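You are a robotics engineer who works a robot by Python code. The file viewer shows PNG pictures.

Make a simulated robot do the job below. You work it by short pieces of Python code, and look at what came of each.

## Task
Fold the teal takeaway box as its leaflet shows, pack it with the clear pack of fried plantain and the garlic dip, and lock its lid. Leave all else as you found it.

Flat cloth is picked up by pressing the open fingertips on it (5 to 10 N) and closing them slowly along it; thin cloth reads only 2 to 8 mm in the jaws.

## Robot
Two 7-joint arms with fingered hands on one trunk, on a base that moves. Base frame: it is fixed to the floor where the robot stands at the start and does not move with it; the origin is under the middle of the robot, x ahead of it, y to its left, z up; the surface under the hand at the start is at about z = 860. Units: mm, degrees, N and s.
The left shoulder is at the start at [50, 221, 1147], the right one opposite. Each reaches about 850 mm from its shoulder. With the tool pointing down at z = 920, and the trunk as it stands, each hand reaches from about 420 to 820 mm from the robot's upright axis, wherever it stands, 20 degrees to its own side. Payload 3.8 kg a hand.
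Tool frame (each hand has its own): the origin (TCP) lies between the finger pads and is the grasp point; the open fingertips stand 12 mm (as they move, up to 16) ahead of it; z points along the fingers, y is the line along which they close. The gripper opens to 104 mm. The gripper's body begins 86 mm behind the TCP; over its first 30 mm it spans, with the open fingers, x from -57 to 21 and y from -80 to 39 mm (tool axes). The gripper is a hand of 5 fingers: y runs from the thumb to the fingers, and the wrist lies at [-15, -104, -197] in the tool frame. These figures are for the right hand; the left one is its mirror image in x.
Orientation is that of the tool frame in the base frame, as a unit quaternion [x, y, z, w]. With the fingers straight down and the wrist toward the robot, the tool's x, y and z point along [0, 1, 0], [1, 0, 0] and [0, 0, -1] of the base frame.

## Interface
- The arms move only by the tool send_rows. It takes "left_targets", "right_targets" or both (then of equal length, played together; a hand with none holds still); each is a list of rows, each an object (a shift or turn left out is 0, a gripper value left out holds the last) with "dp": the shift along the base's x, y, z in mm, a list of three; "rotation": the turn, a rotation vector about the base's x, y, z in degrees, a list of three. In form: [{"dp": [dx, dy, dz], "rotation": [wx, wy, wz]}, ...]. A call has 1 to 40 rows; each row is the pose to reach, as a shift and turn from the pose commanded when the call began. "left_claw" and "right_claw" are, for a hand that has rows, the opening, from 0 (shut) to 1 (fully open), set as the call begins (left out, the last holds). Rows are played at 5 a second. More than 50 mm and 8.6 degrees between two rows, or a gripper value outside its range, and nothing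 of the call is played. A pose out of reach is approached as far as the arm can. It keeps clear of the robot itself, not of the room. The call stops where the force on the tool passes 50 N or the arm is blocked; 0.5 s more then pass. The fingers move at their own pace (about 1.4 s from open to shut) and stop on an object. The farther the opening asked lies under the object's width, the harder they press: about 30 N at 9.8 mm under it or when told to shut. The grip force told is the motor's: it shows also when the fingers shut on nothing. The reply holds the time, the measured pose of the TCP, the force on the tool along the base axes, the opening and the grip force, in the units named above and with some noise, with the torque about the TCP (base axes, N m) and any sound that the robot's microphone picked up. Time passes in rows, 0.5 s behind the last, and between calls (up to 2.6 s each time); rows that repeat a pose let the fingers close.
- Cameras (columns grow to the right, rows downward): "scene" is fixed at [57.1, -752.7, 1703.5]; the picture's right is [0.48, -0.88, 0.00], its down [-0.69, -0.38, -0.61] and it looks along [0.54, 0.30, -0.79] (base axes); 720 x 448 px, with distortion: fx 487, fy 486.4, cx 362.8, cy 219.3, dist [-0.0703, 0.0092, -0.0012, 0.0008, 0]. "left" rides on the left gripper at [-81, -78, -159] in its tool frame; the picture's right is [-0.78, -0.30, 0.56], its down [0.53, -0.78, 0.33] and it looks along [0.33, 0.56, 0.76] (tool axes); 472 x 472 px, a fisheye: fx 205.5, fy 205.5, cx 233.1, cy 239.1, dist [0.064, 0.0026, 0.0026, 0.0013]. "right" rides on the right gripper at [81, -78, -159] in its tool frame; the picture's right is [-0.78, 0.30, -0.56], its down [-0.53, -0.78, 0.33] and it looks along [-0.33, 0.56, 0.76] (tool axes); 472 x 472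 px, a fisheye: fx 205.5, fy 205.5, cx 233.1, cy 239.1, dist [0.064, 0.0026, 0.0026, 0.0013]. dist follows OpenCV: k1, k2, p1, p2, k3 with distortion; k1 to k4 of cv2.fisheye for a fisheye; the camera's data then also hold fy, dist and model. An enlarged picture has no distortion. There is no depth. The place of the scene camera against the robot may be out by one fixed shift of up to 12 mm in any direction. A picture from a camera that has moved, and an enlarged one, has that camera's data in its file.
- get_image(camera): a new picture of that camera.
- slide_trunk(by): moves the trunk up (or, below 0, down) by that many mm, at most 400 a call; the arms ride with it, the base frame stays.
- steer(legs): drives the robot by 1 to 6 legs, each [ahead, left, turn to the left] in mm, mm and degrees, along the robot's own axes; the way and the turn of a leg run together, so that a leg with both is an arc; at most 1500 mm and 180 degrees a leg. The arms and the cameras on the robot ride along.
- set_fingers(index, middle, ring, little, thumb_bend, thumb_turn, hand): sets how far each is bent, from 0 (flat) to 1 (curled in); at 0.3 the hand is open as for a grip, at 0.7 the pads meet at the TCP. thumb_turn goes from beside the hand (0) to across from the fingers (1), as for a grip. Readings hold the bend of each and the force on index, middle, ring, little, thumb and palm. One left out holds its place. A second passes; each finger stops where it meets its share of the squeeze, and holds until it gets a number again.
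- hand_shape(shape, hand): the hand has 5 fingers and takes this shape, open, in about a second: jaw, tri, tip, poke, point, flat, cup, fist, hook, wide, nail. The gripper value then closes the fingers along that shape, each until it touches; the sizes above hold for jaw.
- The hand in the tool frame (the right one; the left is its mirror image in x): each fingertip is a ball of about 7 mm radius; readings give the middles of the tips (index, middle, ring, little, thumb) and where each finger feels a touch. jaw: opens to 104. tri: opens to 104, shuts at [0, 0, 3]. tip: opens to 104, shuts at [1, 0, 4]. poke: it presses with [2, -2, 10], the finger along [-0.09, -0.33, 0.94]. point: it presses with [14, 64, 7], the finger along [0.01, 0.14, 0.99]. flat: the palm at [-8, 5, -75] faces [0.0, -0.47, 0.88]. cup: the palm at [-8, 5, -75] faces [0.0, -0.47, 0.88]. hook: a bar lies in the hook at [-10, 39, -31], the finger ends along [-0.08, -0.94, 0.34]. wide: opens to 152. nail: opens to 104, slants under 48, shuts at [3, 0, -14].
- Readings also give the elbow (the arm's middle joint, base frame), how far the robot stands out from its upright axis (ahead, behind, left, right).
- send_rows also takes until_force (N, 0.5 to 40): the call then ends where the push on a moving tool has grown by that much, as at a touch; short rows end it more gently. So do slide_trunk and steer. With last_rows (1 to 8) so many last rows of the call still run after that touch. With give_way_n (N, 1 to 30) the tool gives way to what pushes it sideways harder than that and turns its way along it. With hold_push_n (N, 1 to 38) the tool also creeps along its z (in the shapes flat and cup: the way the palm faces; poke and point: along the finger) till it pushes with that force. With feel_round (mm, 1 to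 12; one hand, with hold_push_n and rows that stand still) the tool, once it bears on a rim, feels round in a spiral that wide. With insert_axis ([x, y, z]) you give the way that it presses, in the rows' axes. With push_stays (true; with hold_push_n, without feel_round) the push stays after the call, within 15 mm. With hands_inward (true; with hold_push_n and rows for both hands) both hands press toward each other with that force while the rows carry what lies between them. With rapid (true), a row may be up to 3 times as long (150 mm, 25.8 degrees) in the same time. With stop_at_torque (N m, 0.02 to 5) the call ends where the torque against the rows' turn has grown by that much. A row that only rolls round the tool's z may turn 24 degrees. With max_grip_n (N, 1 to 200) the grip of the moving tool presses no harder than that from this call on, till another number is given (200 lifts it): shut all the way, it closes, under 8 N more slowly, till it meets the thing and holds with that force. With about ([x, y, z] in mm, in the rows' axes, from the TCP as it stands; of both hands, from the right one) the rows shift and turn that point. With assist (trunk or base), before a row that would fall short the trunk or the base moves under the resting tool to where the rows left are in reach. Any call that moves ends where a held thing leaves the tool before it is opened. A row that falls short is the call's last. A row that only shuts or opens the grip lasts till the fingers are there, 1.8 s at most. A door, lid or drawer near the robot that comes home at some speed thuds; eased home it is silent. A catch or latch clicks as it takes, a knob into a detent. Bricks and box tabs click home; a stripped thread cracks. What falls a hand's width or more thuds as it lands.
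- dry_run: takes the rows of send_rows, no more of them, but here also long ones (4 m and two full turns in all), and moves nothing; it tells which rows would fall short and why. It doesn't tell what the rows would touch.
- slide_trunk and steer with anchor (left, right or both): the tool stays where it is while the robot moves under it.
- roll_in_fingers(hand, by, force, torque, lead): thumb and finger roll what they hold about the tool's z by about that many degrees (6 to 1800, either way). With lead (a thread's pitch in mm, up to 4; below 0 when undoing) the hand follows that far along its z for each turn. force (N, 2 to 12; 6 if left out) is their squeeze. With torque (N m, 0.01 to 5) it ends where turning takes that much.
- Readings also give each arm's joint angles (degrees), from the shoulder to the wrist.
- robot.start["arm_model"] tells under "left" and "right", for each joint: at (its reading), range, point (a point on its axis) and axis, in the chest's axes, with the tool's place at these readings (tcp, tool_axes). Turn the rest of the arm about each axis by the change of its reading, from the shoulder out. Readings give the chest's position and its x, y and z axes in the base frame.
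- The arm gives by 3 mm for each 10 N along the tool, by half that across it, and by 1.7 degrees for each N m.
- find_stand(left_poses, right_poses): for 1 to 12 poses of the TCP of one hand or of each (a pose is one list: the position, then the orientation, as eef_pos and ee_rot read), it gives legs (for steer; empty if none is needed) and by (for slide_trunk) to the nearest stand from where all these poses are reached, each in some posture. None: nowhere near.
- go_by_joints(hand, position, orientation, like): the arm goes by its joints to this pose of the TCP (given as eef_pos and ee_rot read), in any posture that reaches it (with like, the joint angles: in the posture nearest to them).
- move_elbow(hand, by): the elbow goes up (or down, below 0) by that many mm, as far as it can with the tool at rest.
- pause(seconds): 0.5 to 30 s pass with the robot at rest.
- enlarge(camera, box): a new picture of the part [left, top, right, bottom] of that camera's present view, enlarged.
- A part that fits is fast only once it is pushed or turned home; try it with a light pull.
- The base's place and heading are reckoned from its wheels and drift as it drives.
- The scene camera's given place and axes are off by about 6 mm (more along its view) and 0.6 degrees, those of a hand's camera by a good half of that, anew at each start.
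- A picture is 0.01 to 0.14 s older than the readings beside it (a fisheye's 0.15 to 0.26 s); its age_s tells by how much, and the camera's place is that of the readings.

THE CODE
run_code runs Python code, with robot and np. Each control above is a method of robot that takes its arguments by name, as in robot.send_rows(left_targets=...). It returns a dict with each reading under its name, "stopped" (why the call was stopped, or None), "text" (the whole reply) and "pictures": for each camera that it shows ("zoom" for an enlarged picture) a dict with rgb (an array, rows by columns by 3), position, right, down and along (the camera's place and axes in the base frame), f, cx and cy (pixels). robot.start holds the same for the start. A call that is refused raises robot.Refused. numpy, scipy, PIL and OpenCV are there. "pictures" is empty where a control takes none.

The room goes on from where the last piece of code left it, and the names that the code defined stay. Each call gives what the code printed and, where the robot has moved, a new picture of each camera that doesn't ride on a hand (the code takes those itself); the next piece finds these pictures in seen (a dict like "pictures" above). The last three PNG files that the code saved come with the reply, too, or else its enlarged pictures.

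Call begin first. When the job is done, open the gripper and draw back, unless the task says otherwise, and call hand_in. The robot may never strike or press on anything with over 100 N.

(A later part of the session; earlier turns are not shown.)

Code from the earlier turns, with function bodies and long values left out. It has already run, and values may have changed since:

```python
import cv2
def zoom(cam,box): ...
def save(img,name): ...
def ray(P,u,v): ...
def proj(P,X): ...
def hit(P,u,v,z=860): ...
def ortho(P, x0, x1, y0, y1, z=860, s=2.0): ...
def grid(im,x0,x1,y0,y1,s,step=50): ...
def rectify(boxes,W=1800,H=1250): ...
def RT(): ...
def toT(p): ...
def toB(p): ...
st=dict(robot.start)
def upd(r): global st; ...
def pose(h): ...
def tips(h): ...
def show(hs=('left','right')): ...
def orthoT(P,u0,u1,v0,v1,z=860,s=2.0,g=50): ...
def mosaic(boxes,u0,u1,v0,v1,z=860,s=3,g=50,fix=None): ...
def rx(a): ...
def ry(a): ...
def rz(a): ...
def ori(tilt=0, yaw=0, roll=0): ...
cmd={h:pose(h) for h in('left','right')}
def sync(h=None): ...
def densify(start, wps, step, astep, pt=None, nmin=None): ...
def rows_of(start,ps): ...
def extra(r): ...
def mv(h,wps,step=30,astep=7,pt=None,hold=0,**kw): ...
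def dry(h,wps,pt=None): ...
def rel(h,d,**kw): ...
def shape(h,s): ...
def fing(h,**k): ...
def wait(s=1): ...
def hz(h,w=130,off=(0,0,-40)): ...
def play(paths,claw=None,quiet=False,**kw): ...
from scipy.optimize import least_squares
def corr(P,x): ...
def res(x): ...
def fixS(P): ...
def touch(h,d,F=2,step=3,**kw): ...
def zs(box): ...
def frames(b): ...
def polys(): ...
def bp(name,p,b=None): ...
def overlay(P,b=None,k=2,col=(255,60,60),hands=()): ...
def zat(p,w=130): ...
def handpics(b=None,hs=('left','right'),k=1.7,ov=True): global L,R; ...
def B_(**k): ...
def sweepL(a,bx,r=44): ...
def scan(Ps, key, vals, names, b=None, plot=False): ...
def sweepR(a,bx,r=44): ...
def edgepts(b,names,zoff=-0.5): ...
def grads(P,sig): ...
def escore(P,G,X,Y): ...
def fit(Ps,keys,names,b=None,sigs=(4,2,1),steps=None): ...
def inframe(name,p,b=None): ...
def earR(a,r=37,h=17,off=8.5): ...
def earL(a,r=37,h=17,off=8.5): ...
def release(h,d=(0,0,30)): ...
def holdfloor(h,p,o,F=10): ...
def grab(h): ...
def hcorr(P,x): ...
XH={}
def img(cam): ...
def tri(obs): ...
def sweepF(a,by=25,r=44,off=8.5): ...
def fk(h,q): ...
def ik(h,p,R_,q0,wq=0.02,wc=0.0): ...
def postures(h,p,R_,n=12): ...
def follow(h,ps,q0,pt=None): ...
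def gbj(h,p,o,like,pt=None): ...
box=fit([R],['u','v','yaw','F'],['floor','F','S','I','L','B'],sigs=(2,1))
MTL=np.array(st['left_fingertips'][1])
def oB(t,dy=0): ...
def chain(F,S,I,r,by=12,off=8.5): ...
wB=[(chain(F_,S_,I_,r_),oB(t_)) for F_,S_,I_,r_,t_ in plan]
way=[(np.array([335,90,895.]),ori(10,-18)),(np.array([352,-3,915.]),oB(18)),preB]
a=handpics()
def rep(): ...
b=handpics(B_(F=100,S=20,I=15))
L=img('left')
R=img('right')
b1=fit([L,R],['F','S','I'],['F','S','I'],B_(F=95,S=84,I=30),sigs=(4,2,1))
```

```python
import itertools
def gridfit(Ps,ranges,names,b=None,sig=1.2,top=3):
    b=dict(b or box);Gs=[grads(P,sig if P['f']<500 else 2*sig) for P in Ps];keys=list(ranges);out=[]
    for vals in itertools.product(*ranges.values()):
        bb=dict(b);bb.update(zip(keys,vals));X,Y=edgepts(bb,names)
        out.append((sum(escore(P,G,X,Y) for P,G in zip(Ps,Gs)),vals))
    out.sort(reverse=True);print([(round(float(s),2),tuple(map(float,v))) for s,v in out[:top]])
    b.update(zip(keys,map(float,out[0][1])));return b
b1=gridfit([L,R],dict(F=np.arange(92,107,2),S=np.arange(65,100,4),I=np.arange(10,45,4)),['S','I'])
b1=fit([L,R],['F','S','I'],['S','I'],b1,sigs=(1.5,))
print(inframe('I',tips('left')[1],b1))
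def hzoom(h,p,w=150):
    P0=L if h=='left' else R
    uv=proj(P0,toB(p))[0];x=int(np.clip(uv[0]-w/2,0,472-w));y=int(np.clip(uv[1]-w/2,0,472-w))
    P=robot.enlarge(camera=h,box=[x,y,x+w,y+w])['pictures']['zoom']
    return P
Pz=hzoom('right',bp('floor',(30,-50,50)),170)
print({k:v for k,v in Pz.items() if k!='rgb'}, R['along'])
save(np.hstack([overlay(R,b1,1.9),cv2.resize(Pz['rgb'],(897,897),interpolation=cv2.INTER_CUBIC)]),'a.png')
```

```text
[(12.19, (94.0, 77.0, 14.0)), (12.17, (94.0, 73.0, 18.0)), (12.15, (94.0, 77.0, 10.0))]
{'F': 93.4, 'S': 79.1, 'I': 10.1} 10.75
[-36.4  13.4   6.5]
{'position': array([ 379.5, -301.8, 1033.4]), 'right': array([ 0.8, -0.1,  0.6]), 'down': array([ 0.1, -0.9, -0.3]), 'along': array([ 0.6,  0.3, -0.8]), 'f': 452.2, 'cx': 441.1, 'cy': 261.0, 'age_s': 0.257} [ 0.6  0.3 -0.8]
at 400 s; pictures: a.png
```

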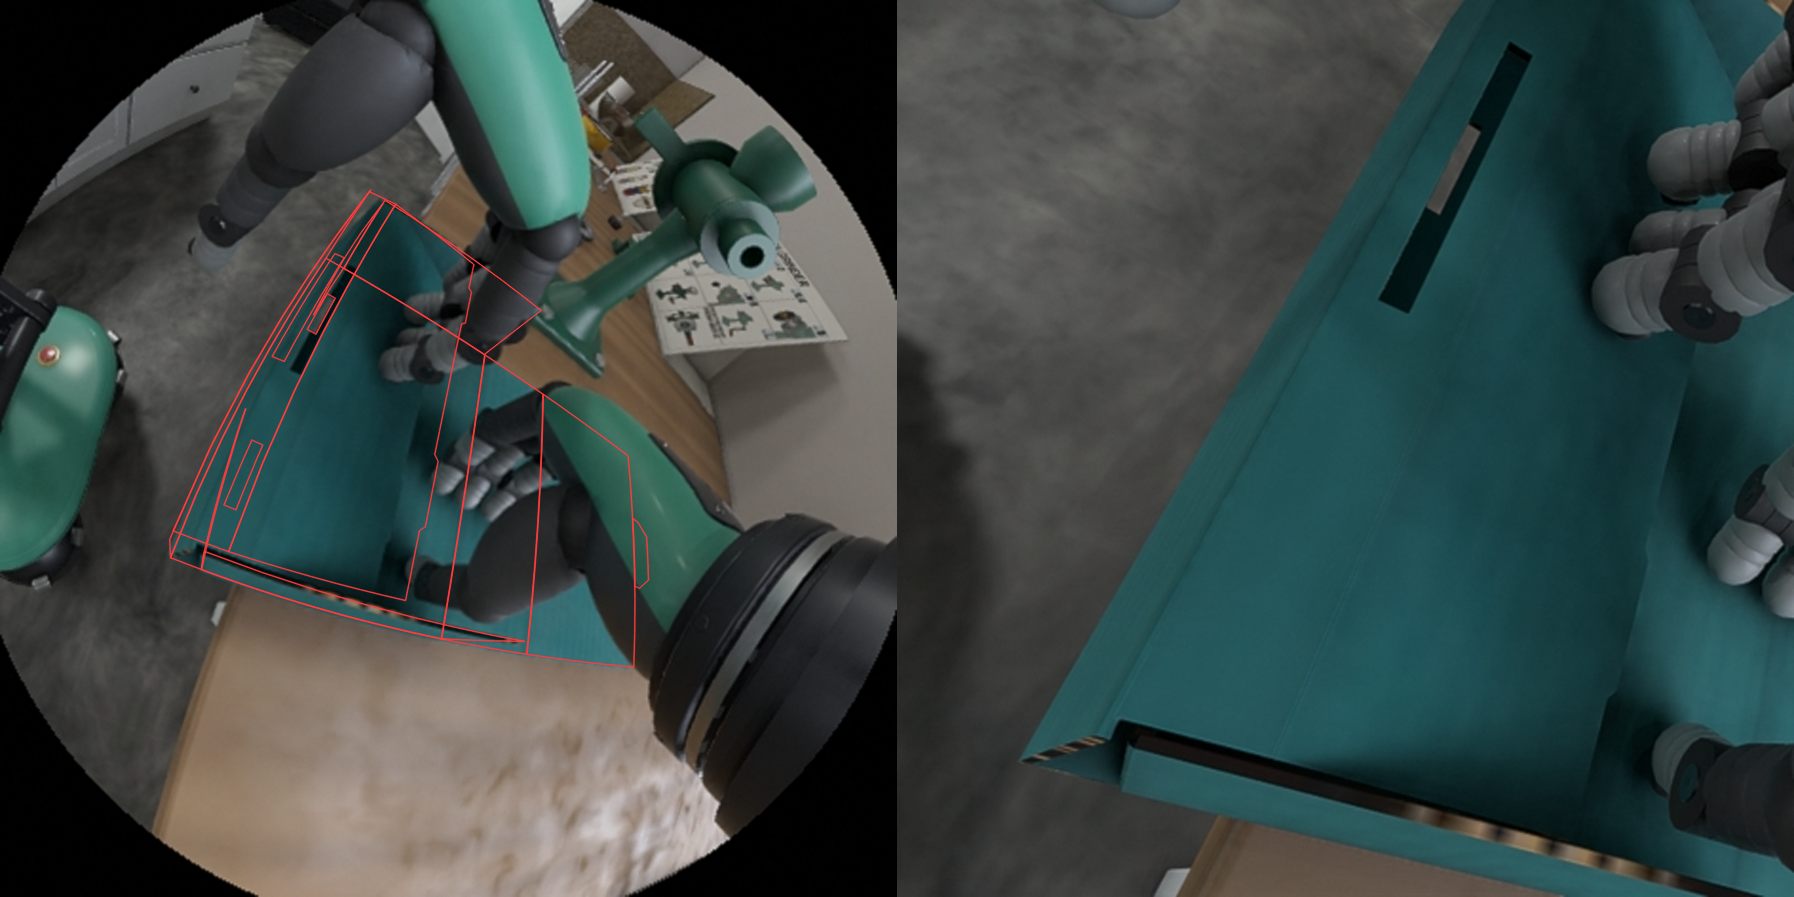

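```python
def ptfit(obs,keys,b=None):
    b=dict(b or box)
    def f(x):
        bb=dict(b);bb.update(zip(keys,x))
        return np.concatenate([proj(P,toB(bp(n,p,bb)))[0]-np.array(uv) for P,n,p,uv in obs])
    s=least_squares(f,[b[k] for k in keys]);b.update(zip(keys,map(float,s.x)))
    print({k:round(b[k],1) for k in keys},'res',s.fun.round(1));return b
PzR=hcorr(Pz,XH['right'])
c=lambda x,y:((x-897+.5)/1.9-.5,(y+.5)/1.9-.5)
obs=[(PzR,'S',(-4,-31.2,-1.5),c(1380,298)),(PzR,'S',(-8.4,-31.2,-1.5),c(1408,312)),(PzR,'S',(-4,31.2,-1.5),c(1508,43)),(PzR,'S',(-8.4,31.2,-1.5),c(1531,56)),
 (PzR,'I',(0,-93.7,-1.5),c(1278,758)),(PzR,'I',(-55.3,-91,-1.5),c(1582,815)),(PzR,'I',(-57.3,-65,-1.5),c(1617,690)),(PzR,'F',(0,-96,-1.5),c(1020,762)),(PzR,'F',(-57.5,-96,-1.5),c(1108,738))]
b1=ptfit(obs,['F','S','I','u','v'],B_(F=100,S=80,I=25))
print(inframe('I',tips('left')[1],b1),inframe('I',tips('left')[0],b1))
save(np.hstack([overlay(L,b1,1.9),overlay(PzR,b1,1.9)]),'a.png')
```

```text
{'F': 100.7, 'S': 97.7, 'I': 7.5, 'u': 447.9, 'v': -11.0} res [ 3.1 -1.5  1.8  1.1  2.1 -1.5 -0.4  2.1 -0.2 -1.5 -2.7 12.   1.7 -0.5  0.1 -2.  -2.7 -5.2]
[-26.1  13.  -12.4] [-20.9  -3.9 -11.4]
at 400 s; pictures: a.png
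```

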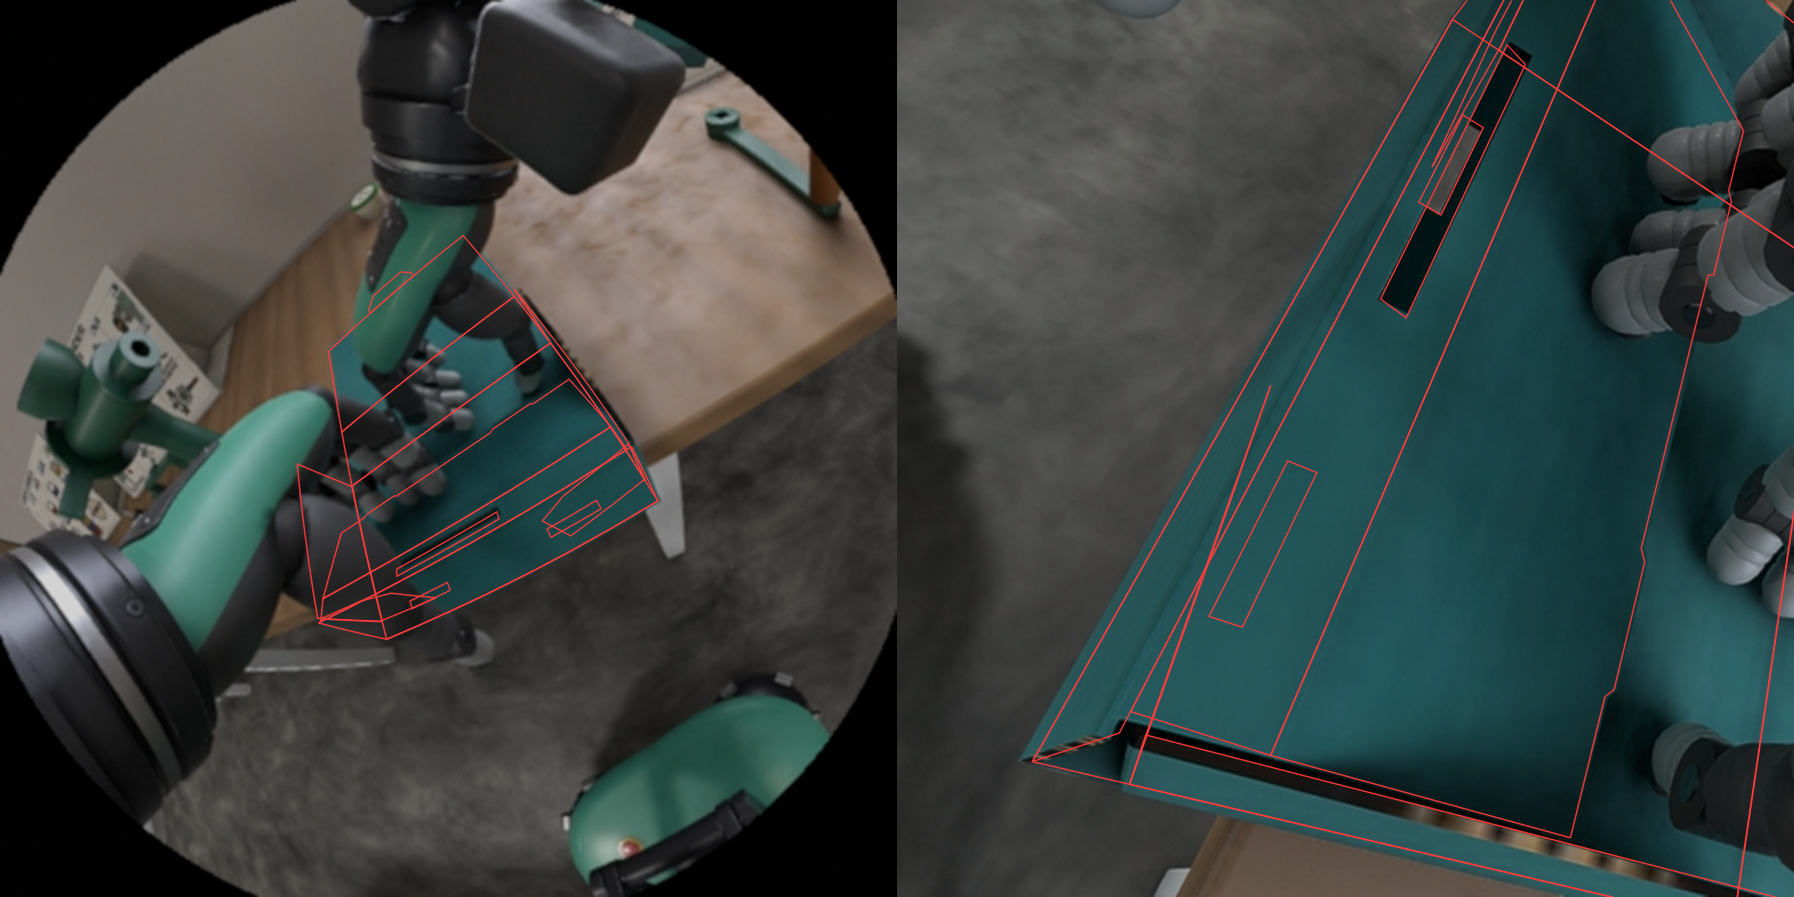

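```python
def tipto(bx,h,t,by=12): return (bp('floor',(bx,by,h)),oB(t))
print(inframe('floor',cmd['left'][0]+cmd['left'][1].apply(MTL)))
mv('left',[tipto(43,43,8)],pt=MTL,step=2,astep=2,until_force=8,hold=2)
rep()
def look2(b=None):
    global L,R,PzR,PzL
    L=img('left');R=img('right')
    PzR=hcorr(hzoom('right',bp('floor',(30,-50,50)),170),XH['right'])
    PzL=hcorr(hzoom('left',bp('floor',(20,-30,45)),150),XH['left'])
    rs=lambda P:cv2.resize(P['rgb'],(897,897),interpolation=cv2.INTER_CUBIC)
    save(np.hstack([rs(PzL),rs(PzR)]),'a.png')
look2()
```

```text
[50.6 12.  52. ]
left p [463.1 -10.4 906.1] y [0.99, 0.06, 0.14] z [0.14, 0.01, -0.99] F [ 2.7 -1.6  4.3] open 70.1 ff [3.5, 0.3, 0.1, 0.1, 0.1, 0.0] J [76, 3, -82, 91, 26, -82, 72] elb [188, 288, 1054]
 t 402.9 stopped None
tips [[41.0, -4.0, 43.0], [44.0, 12.0, 44.0], [43.0, 28.0, 49.0], [49.0, 42.0, 62.0], [-43.0, 0.0, 36.0]] [[-4.2, 20.9, 7.4], [12.9, 22.5, 8.8], None, None, None]
right p [558.6 -49.6 874.5] y [0.11, 0.99, 0.0] z [0.0, 0.0, -1.0] F [-0.1 -0.  16.8] open 34.2 ff [2.4, 0.1, 0.1, 0.1, 14.4, 0.1] J [87, 53, -89, 77, 115, -56, -54] elb [300, -347, 1122]
 t 402.9 stopped None
at 403 s; pictures: scene, a.png
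```

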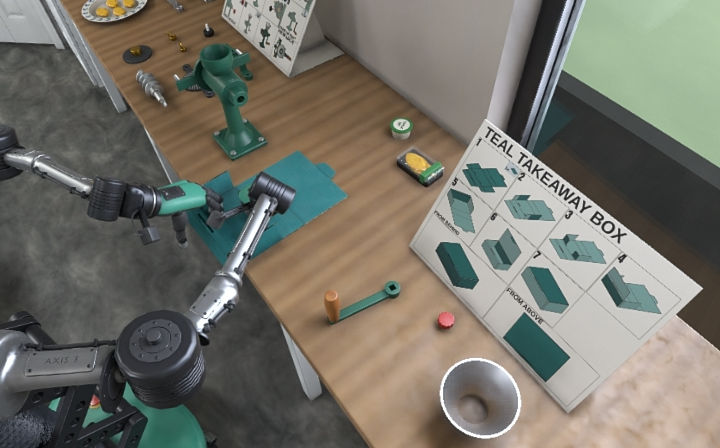

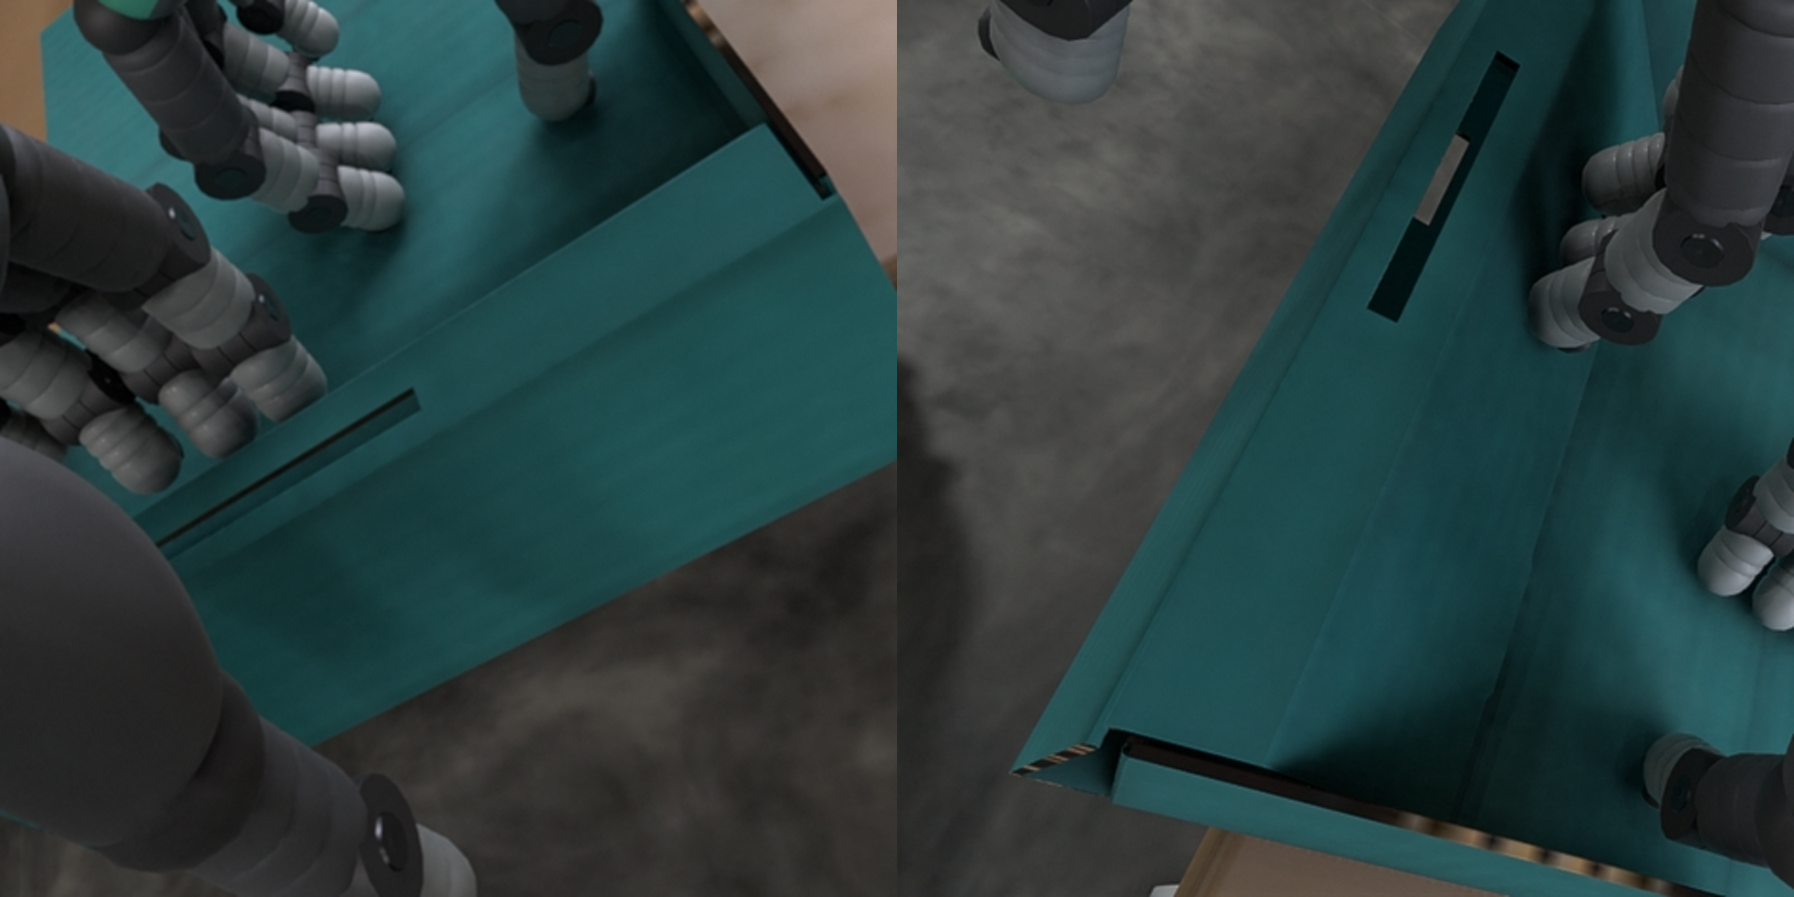

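```python
cl=lambda x,y:((x+.5)/1.9-.5,(y+.5)/1.9-.5)
obs=[(PzR,'S',(-4,-31.2,-1.5),c(1367,308)),(PzR,'S',(-8.4,-31.2,-1.5),c(1397,322)),(PzR,'S',(-4,31.2,-1.5),c(1497,52)),(PzR,'S',(-8.4,31.2,-1.5),c(1519,66)),
 (PzR,'S',(-15.7,-93.7,-1.5),c(1267,766)),(PzR,'I',(-57.3,-65,-1.5),c(1499,686)),(PzR,'I',(-57.3,-39,-1.5),c(1534,560)),(PzR,'F',(0,-96,-1.5),c(1010,773)),(PzR,'F',(-57.5,-96,-1.5),c(1097,744)),
 (PzL,'S',(-15.7,-93.7,-1.5),cl(765,123)),(PzL,'S',(-4,-31.2,-1.5),cl(421,408)),(PzL,'S',(-8.4,-31.2,-1.5),cl(412,388))]
b1=ptfit(obs,['F','S','I','u','v'],B_(F=100,S=90,I=40))
print(inframe('I',tips('left')[1],b1),inframe('I',tips('left')[0],b1))
print(inframe('floor',bp('I',(0,0,0),b1),b1),inframe('floor',bp('I',(-57.3,0,0),b1),b1))
save(np.hstack([overlay(PzL,b1,1.9),overlay(PzR,b1,1.9)]),'a.png')
```

```text
{'F': 100.4, 'S': 86.2, 'I': 46.2, 'u': 447.3, 'v': -13.6} res [ 4.9 -2.4  4.5 -0.7  4.2 -5.1  3.9 -3.3  2.7  5.3 -1.5  5.4  0.1  6.2 -1.8  3.1 -5.7  4.6 -3.1  5.6 -4.7  5.6 -2.9  4.8]
[-19.6  13.9  -7.3] [-18.3  -1.5  -5.5]
[26.   0.  54.7] [60.6  0.   9. ]
at 403 s; pictures: a.png
```

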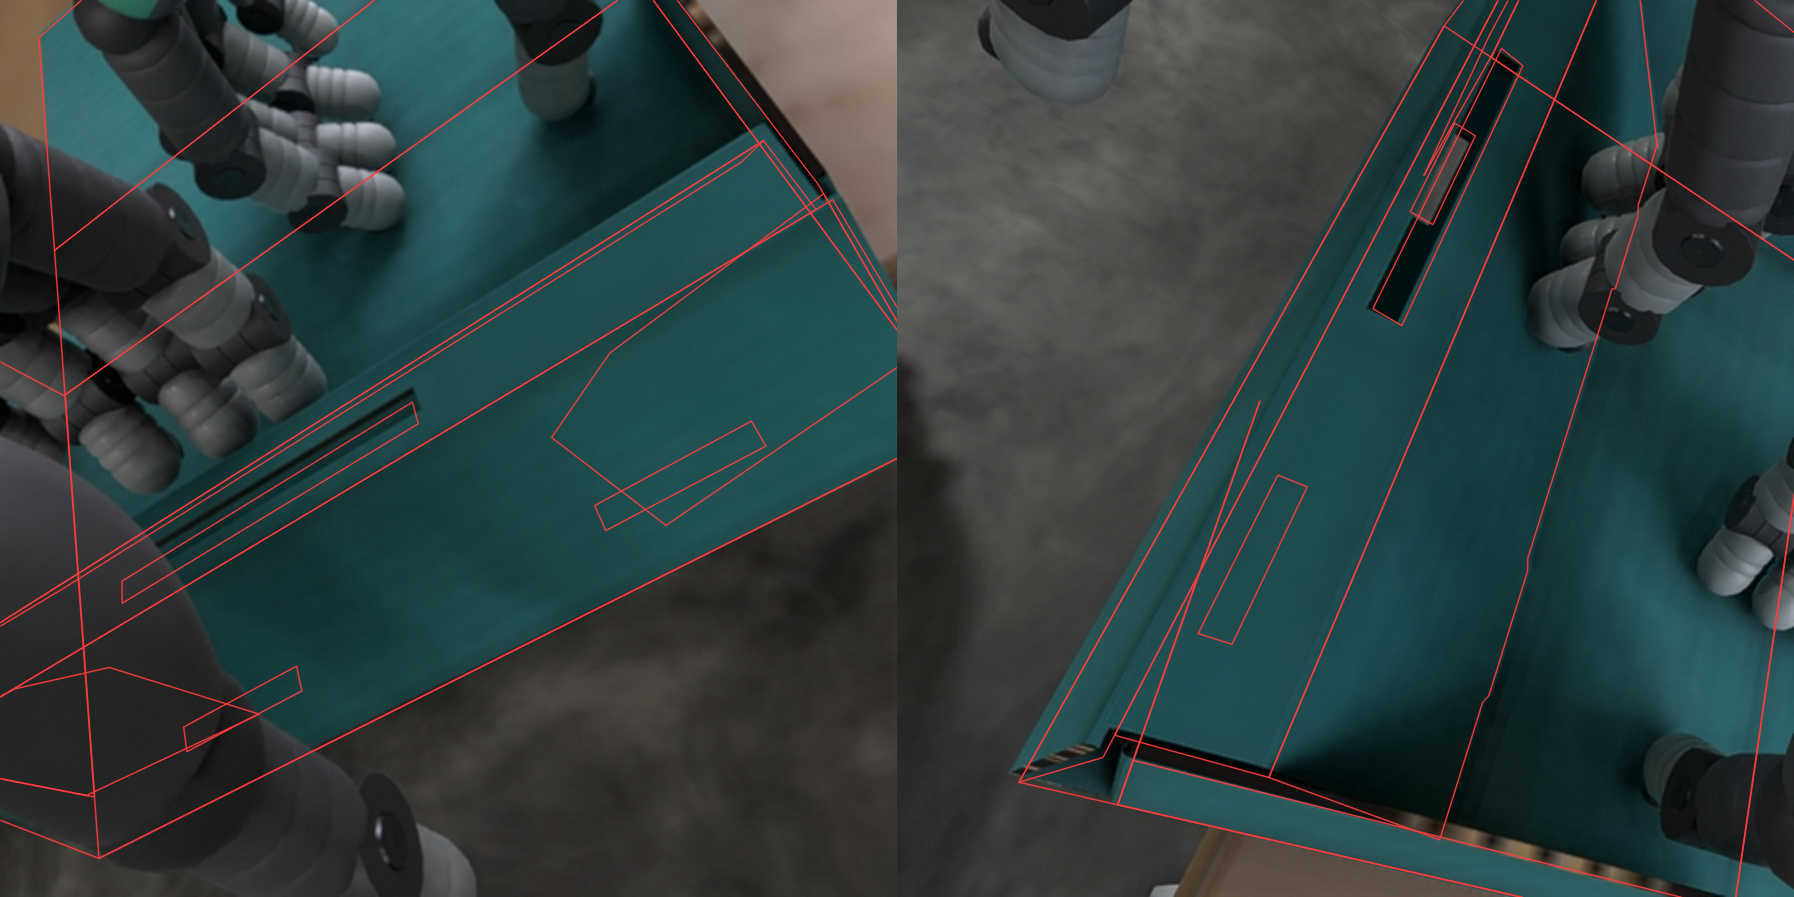

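```python
mv('left',[tipto(33,33,5)],pt=MTL,step=2,astep=2,until_force=7,hold=2)
rep()
look2()
```

```text
left p [452.9  -9.4 895.5] y [0.99, 0.06, 0.09] z [0.09, 0.01, -1.0] F [ 2.1 -0.6  0.4] open 68.4 ff [1.2, 0.8, 0.0, 0.0, 0.0, 0.1] J [76, 3, -82, 92, 29, -83, 72] elb [188, 295, 1056]
 t 405.5 stopped None
tips [[30.0, -5.0, 32.0], [32.0, 16.0, 30.0], [31.0, 29.0, 36.0], [39.0, 44.0, 50.0], [-54.0, 2.0, 28.0]] [[-5.0, 18.2, 4.6], [16.1, 21.3, 7.4], None, None, None]
right p [558.1 -49.  873.5] y [0.11, 0.99, 0.0] z [-0.0, 0.0, -1.0] F [-1.6  0.2 16.5] open 34.9 ff [5.0, 0.2, 0.0, 0.0, 11.4, 0.1] J [87, 53, -89, 77, 115, -56, -54] elb [299, -346, 1122]
 t 405.5 stopped None
at 405 s; pictures: scene, a.png
```

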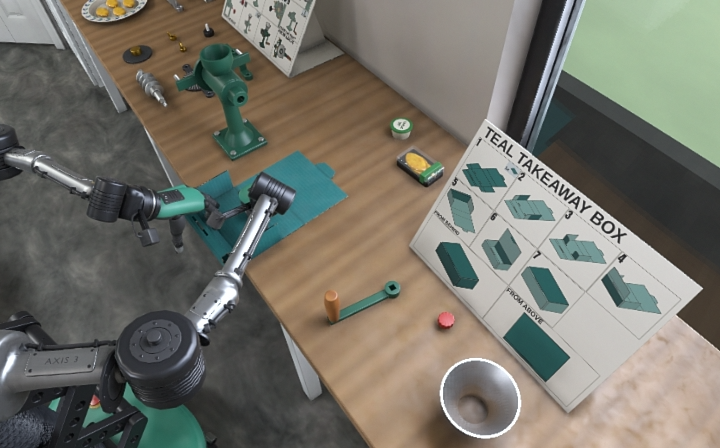

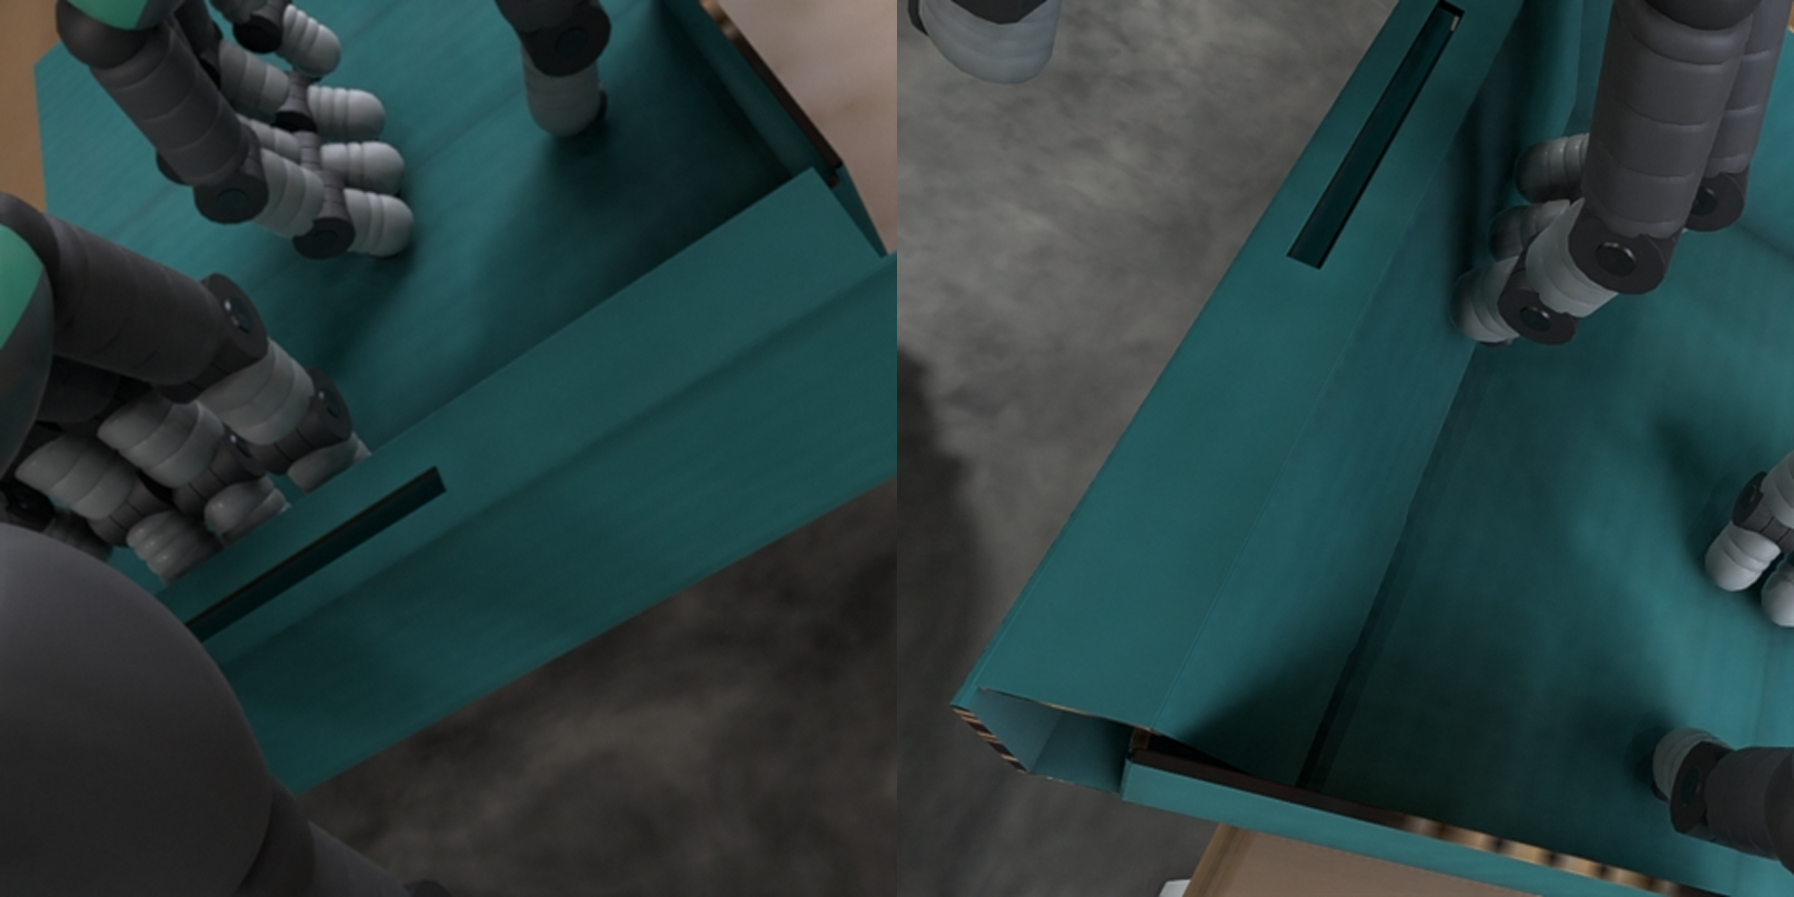

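```python
obs=[(PzR,'S',(-4,-31.2,-1.5),c(1287,256)),(PzR,'S',(-8.4,-31.2,-1.5),c(1321,269)),(PzR,'S',(-4,31.2,-1.5),c(1441,1)),(PzR,'S',(-8.4,31.2,-1.5),c(1464,14)),
 (PzR,'S',(-15.7,-93.7,-1.5),c(1150,728)),(PzR,'I',(-57.3,-65,-1.5),c(1352,655)),(PzR,'I',(-57.3,-39,-1.5),c(1405,525)),(PzR,'F',(0,-96,-1.5),c(1020,773)),(PzR,'F',(-57.5,-96,-1.5),c(952,704)),
 (PzL,'S',(-15.7,-93.7,-1.5),cl(812,167)),(PzL,'S',(-4,-31.2,-1.5),cl(446,489)),(PzL,'S',(-8.4,-31.2,-1.5),cl(437,466))]
b1=ptfit(obs,['F','S','I','u','v'],B_(F=90,S=80,I=70))
print(inframe('I',tips('left')[1],b1),inframe('I',tips('left')[0],b1))
print(inframe('floor',bp('I',(0,0,0),b1),b1),inframe('floor',bp('I',(-57.3,0,0),b1),b1))
save(np.hstack([overlay(PzL,b1,1.9),overlay(PzR,b1,1.9)]),'a.png')
```

```text
{'F': 87.3, 'S': 100.0, 'I': 62.1, 'u': 449.0, 'v': -12.7} res [ 3.7 -3.8  2.9 -0.5  3.2 -6.1  3.3 -2.9  3.4  6.7  0.2  0.2 -0.8  2.2 -0.4  3.5 -5.8  4.5 -1.4  6.2 -3.7  2.  -2.3  1.8]
[-29.8  17.2  -7.1] [-27.2  -3.1  -6.1]
[12.9  0.  55.4] [33.   0.   1.8]
at 405 s; pictures: a.png
```

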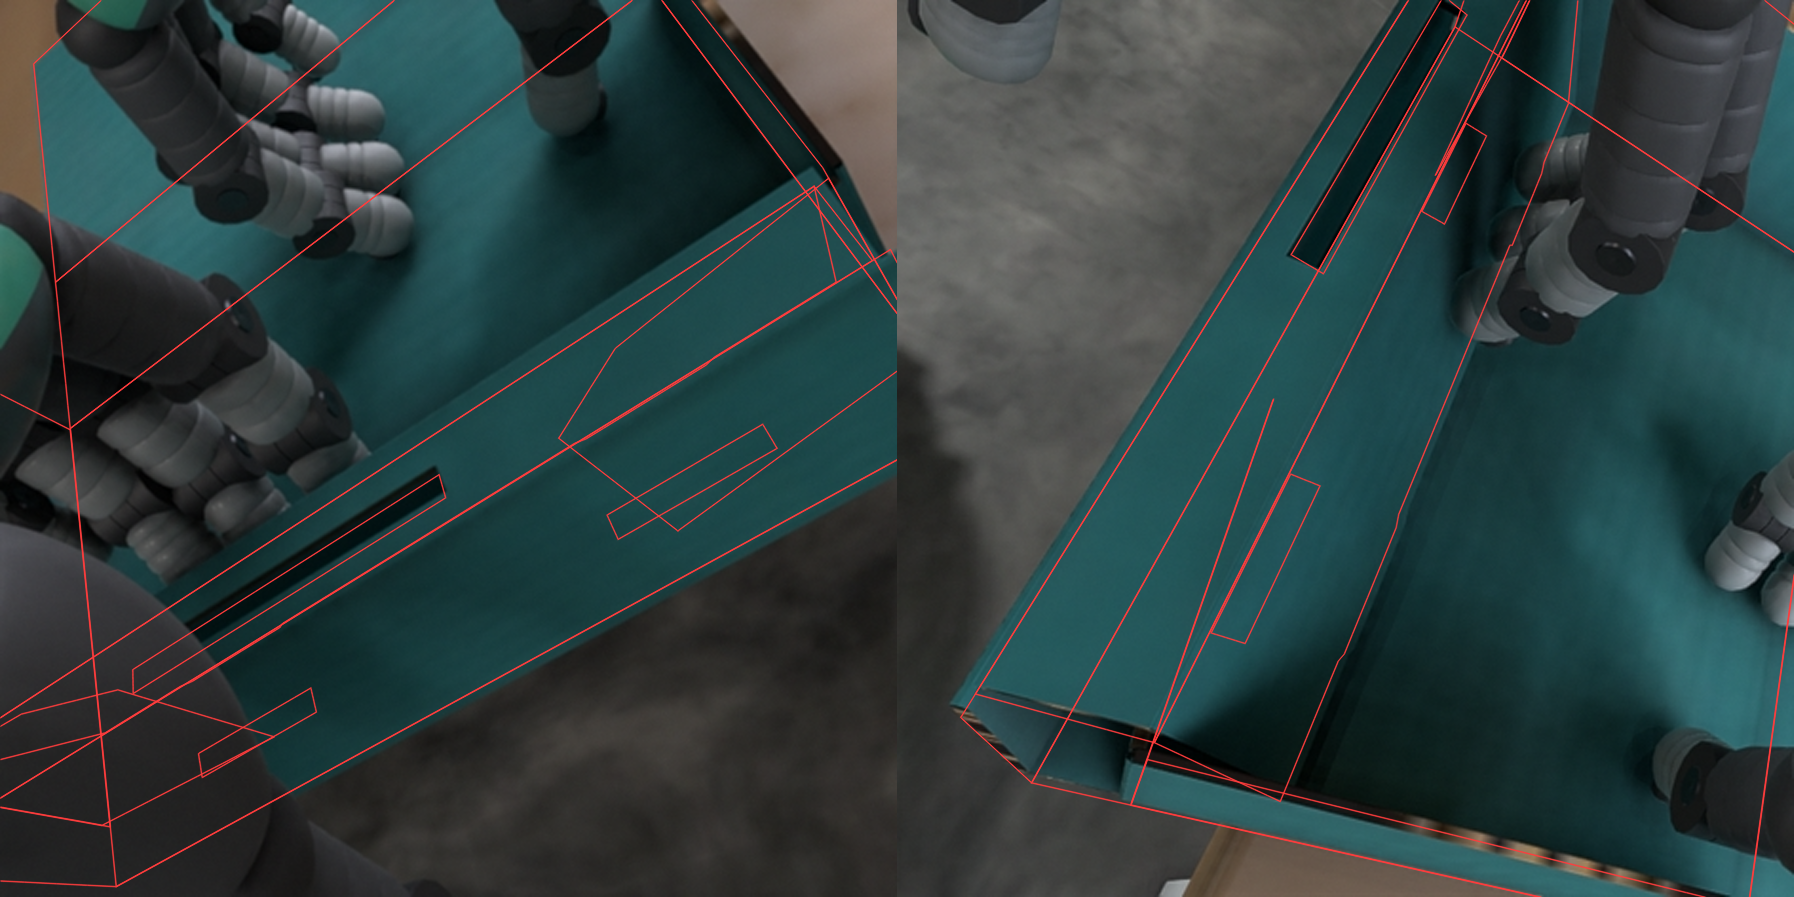

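```python
mv('left',[tipto(22,24,0)],pt=MTL,step=1.5,astep=2,until_force=10,hold=2)
rep()
look2()
```

```text
left p [445.1 -10.5 892.5] y [1.0, 0.06, 0.01] z [0.01, 0.0, -1.0] F [ 8.2 -0.9  4.1] open 71.4 ff [4.7, 4.1, 0.7, 0.0, 0.0, 0.0] J [75, 2, -81, 90, 32, -85, 70] elb [187, 287, 1053]
 t 408.4 stopped None
tips [[24.0, -6.0, 27.0], [25.0, 16.0, 25.0], [25.0, 29.0, 31.0], [33.0, 43.0, 44.0], [-62.0, 1.0, 30.0]] [[-7.3, 21.2, 4.5], [15.8, 22.8, 8.0], [25.2, 26.0, -0.8], None, None]
right p [558.1 -48.9 873.5] y [0.11, 0.99, 0.0] z [-0.0, 0.0, -1.0] F [-2.6  1.  16.6] open 35.4 ff [5.5, 0.4, 0.0, 0.0, 11.2, 0.0] J [87, 53, -89, 77, 115, -56, -54] elb [301, -345, 1124]
 t 408.4 stopped None
at 408 s; pictures: scene, a.png
```

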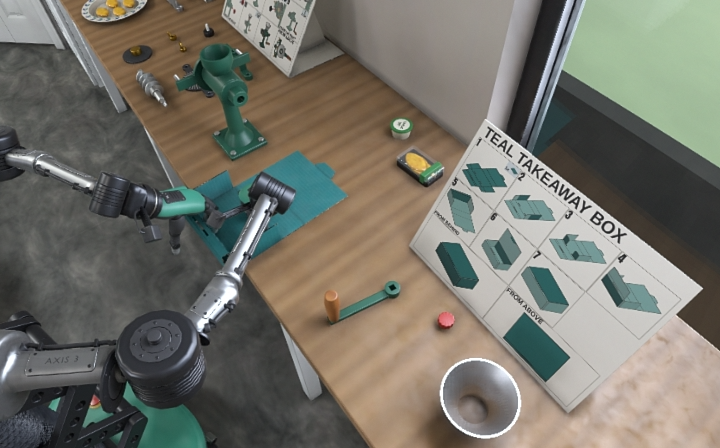

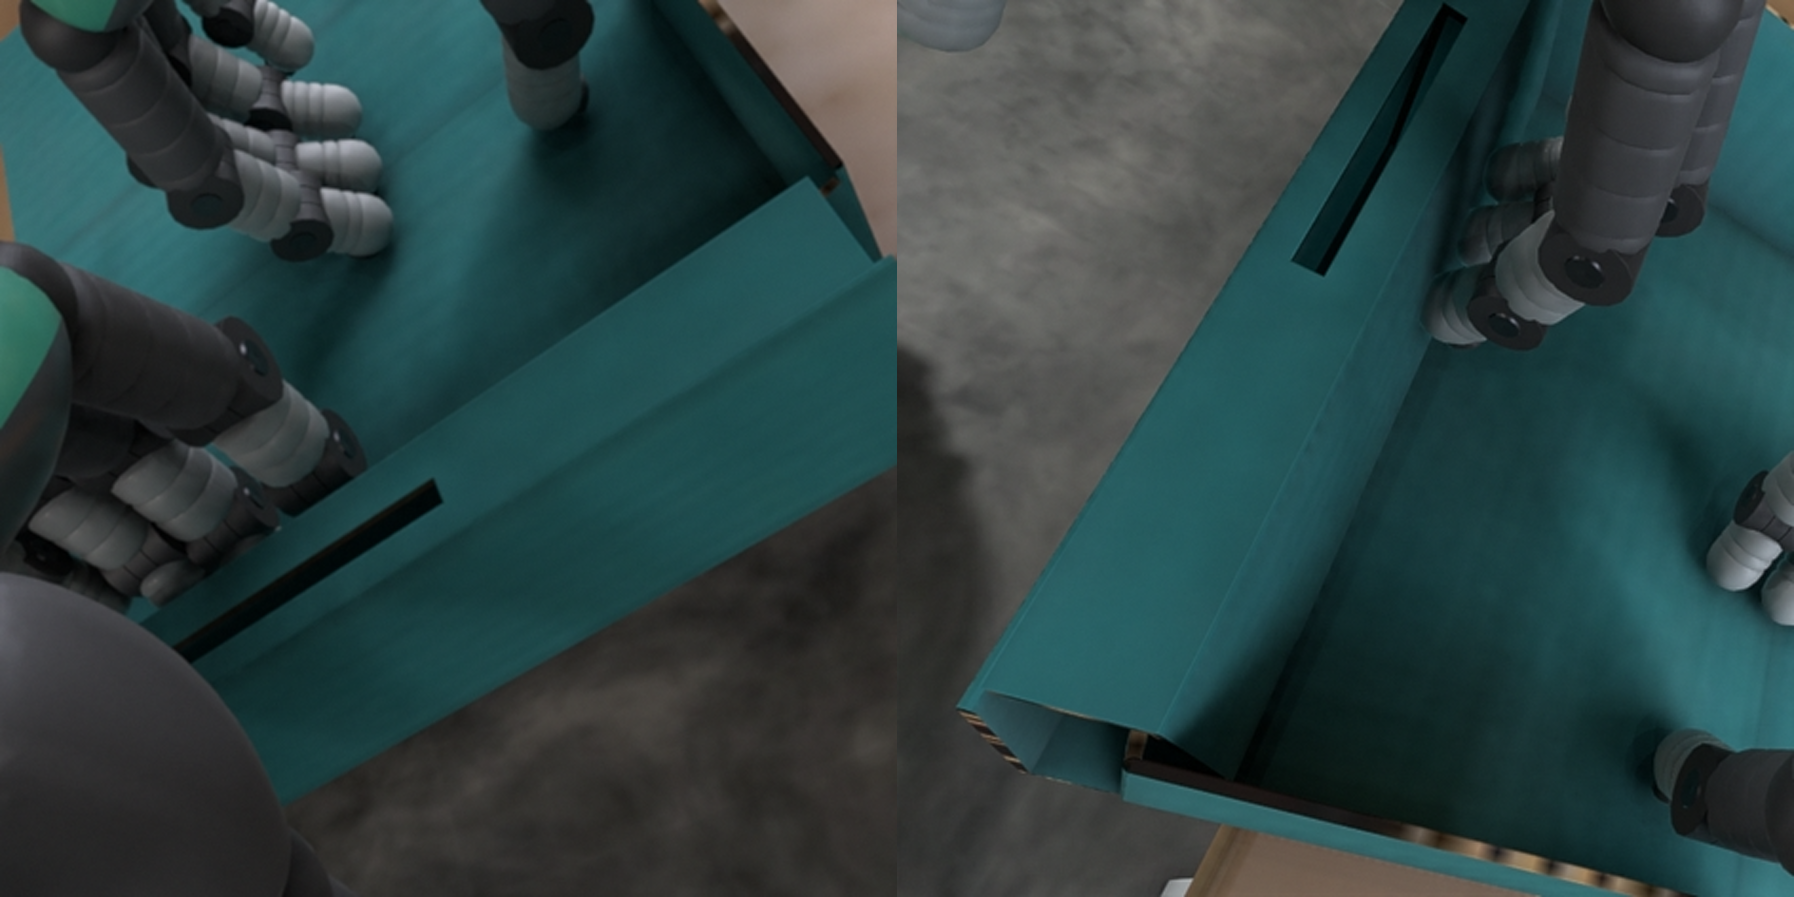

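```python
obs=[(PzR,'S',(-4,-31.2,-1.5),c(1291,262)),(PzR,'S',(-8.4,-31.2,-1.5),c(1325,276)),(PzR,'S',(-4,31.2,-1.5),c(1444,3)),(PzR,'S',(-8.4,31.2,-1.5),c(1467,18)),
 (PzR,'S',(-15.7,-93.7,-1.5),c(1158,734)),(PzR,'I',(-55.3,-91,-1.5),c(1232,778)),(PzR,'F',(0,-96,-1.5),c(1020,773)),(PzR,'F',(-57.5,-96,-1.5),c(958,709)),(PzR,'R',(13,0,-1.5),c(1123,800))]
b1=ptfit(obs,['F','S','I','u','v'],B_(F=88,S=95,I=80))
print(inframe('I',tips('left')[1],b1),inframe('I',tips('left')[0],b1))
print(inframe('floor',bp('I',(0,0,0),b1),b1),inframe('floor',bp('I',(-57.3,0,0),b1),b1))
Pz2=hcorr(hzoom('right',bp('floor',(15,-65,20)),70),XH['right'])
save(np.hstack([overlay(PzR,b1,1.9),cv2.resize(np.clip(Pz2['rgb']*2.0,0,255).astype(np.uint8),(897,897),interpolation=cv2.INTER_CUBIC)]),'a.png')
```

```text
{'F': 88.6, 'S': 120.2, 'I': 48.8, 'u': 448.4, 'v': -11.7} res [ 5.4 -4.6  1.1  0.1  3.8 -3.6  0.8  1.  -3.1  1.6 -1.   4.8 -0.9 -1.  -1.1 -2.5  0.6  3.5]
[-26.9  16.9  -5.5] [-25.1  -5.5  -5.6]
[12.4  0.  49.9] [24.7  0.  -6. ]
at 408 s; pictures: a.png
```

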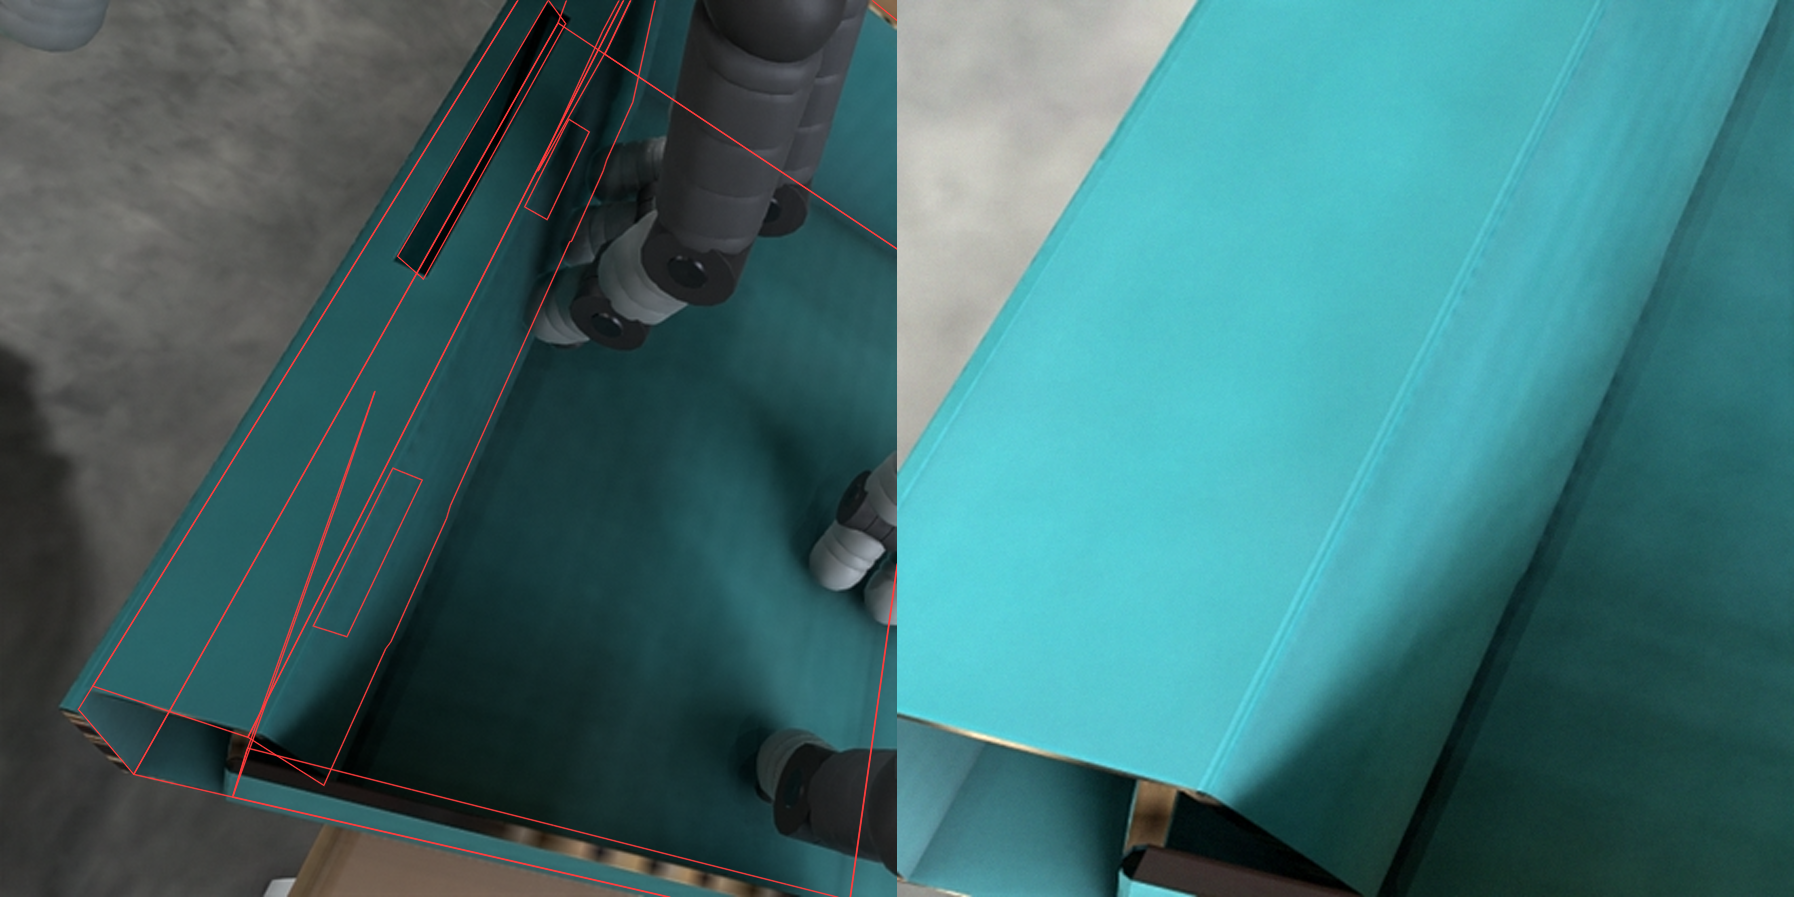

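```python
mv('left',[tipto(27,22,0),tipto(28,14,0)],pt=MTL,step=2,astep=2,until_force=10,hold=1)
rep()
mv('left',[tipto(20,16,0)],pt=MTL,step=1,astep=2,until_force=12,hold=2)
rep()
look2()
```

```text
left p [449.1  -9.2 880.3] y [1.0, 0.06, 0.01] z [0.01, 0.0, -1.0] F [2.7 0.3 3.5] open 72.0 ff [0.2, 4.0, 0.1, 0.0, 0.1, 0.1] J [74, 2, -81, 88, 32, -83, 70] elb [187, 288, 1051]
 t 410.4 stopped None
tips [[29.0, -3.0, 16.0], [27.0, 17.0, 13.0], [29.0, 30.0, 19.0], [37.0, 44.0, 32.0], [-58.0, 2.0, 18.0]] [None, [15.6, 22.0, 7.6], None, None, None]
right p [558.1 -49.  873.5] y [0.11, 0.99, 0.0] z [-0.0, 0.0, -1.0] F [-1.1 -0.4 15.6] open 35.3 ff [5.1, 0.2, 0.0, 0.0, 10.8, 0.0] J [87, 53, -89, 77, 115, -56, -54] elb [297, -347, 1124]
 t 410.4 stopped None
left p [440.3  -8.2 880. ] y [1.0, 0.07, 0.0] z [0.0, -0.0, -1.0] F [ 2.8  0.2 -0.2] open 72.0 ff [0.1, 2.5, 0.0, 0.0, 0.0, 0.0] J [74, 3, -81, 90, 32, -84, 70] elb [184, 287, 1046]
 t 413.1 stopped None
tips [[20.0, -1.0, 16.0], [18.0, 19.0, 13.0], [21.0, 32.0, 18.0], [28.0, 46.0, 31.0], [-67.0, 4.0, 18.0]] [None, [17.3, 21.8, 6.7], None, None, None]
right p [558.  -49.  873.9] y [0.11, 0.99, 0.0] z [-0.0, 0.0, -1.0] F [-1.3  0.9 17.9] open 32.8 ff [6.6, 0.0, 0.0, 0.1, 10.3, 0.1] J [87, 53, -89, 77, 115, -56, -54] elb [297, -347, 1124]
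 t 413.1 stopped None
at 413 s; pictures: scene, a.png
```

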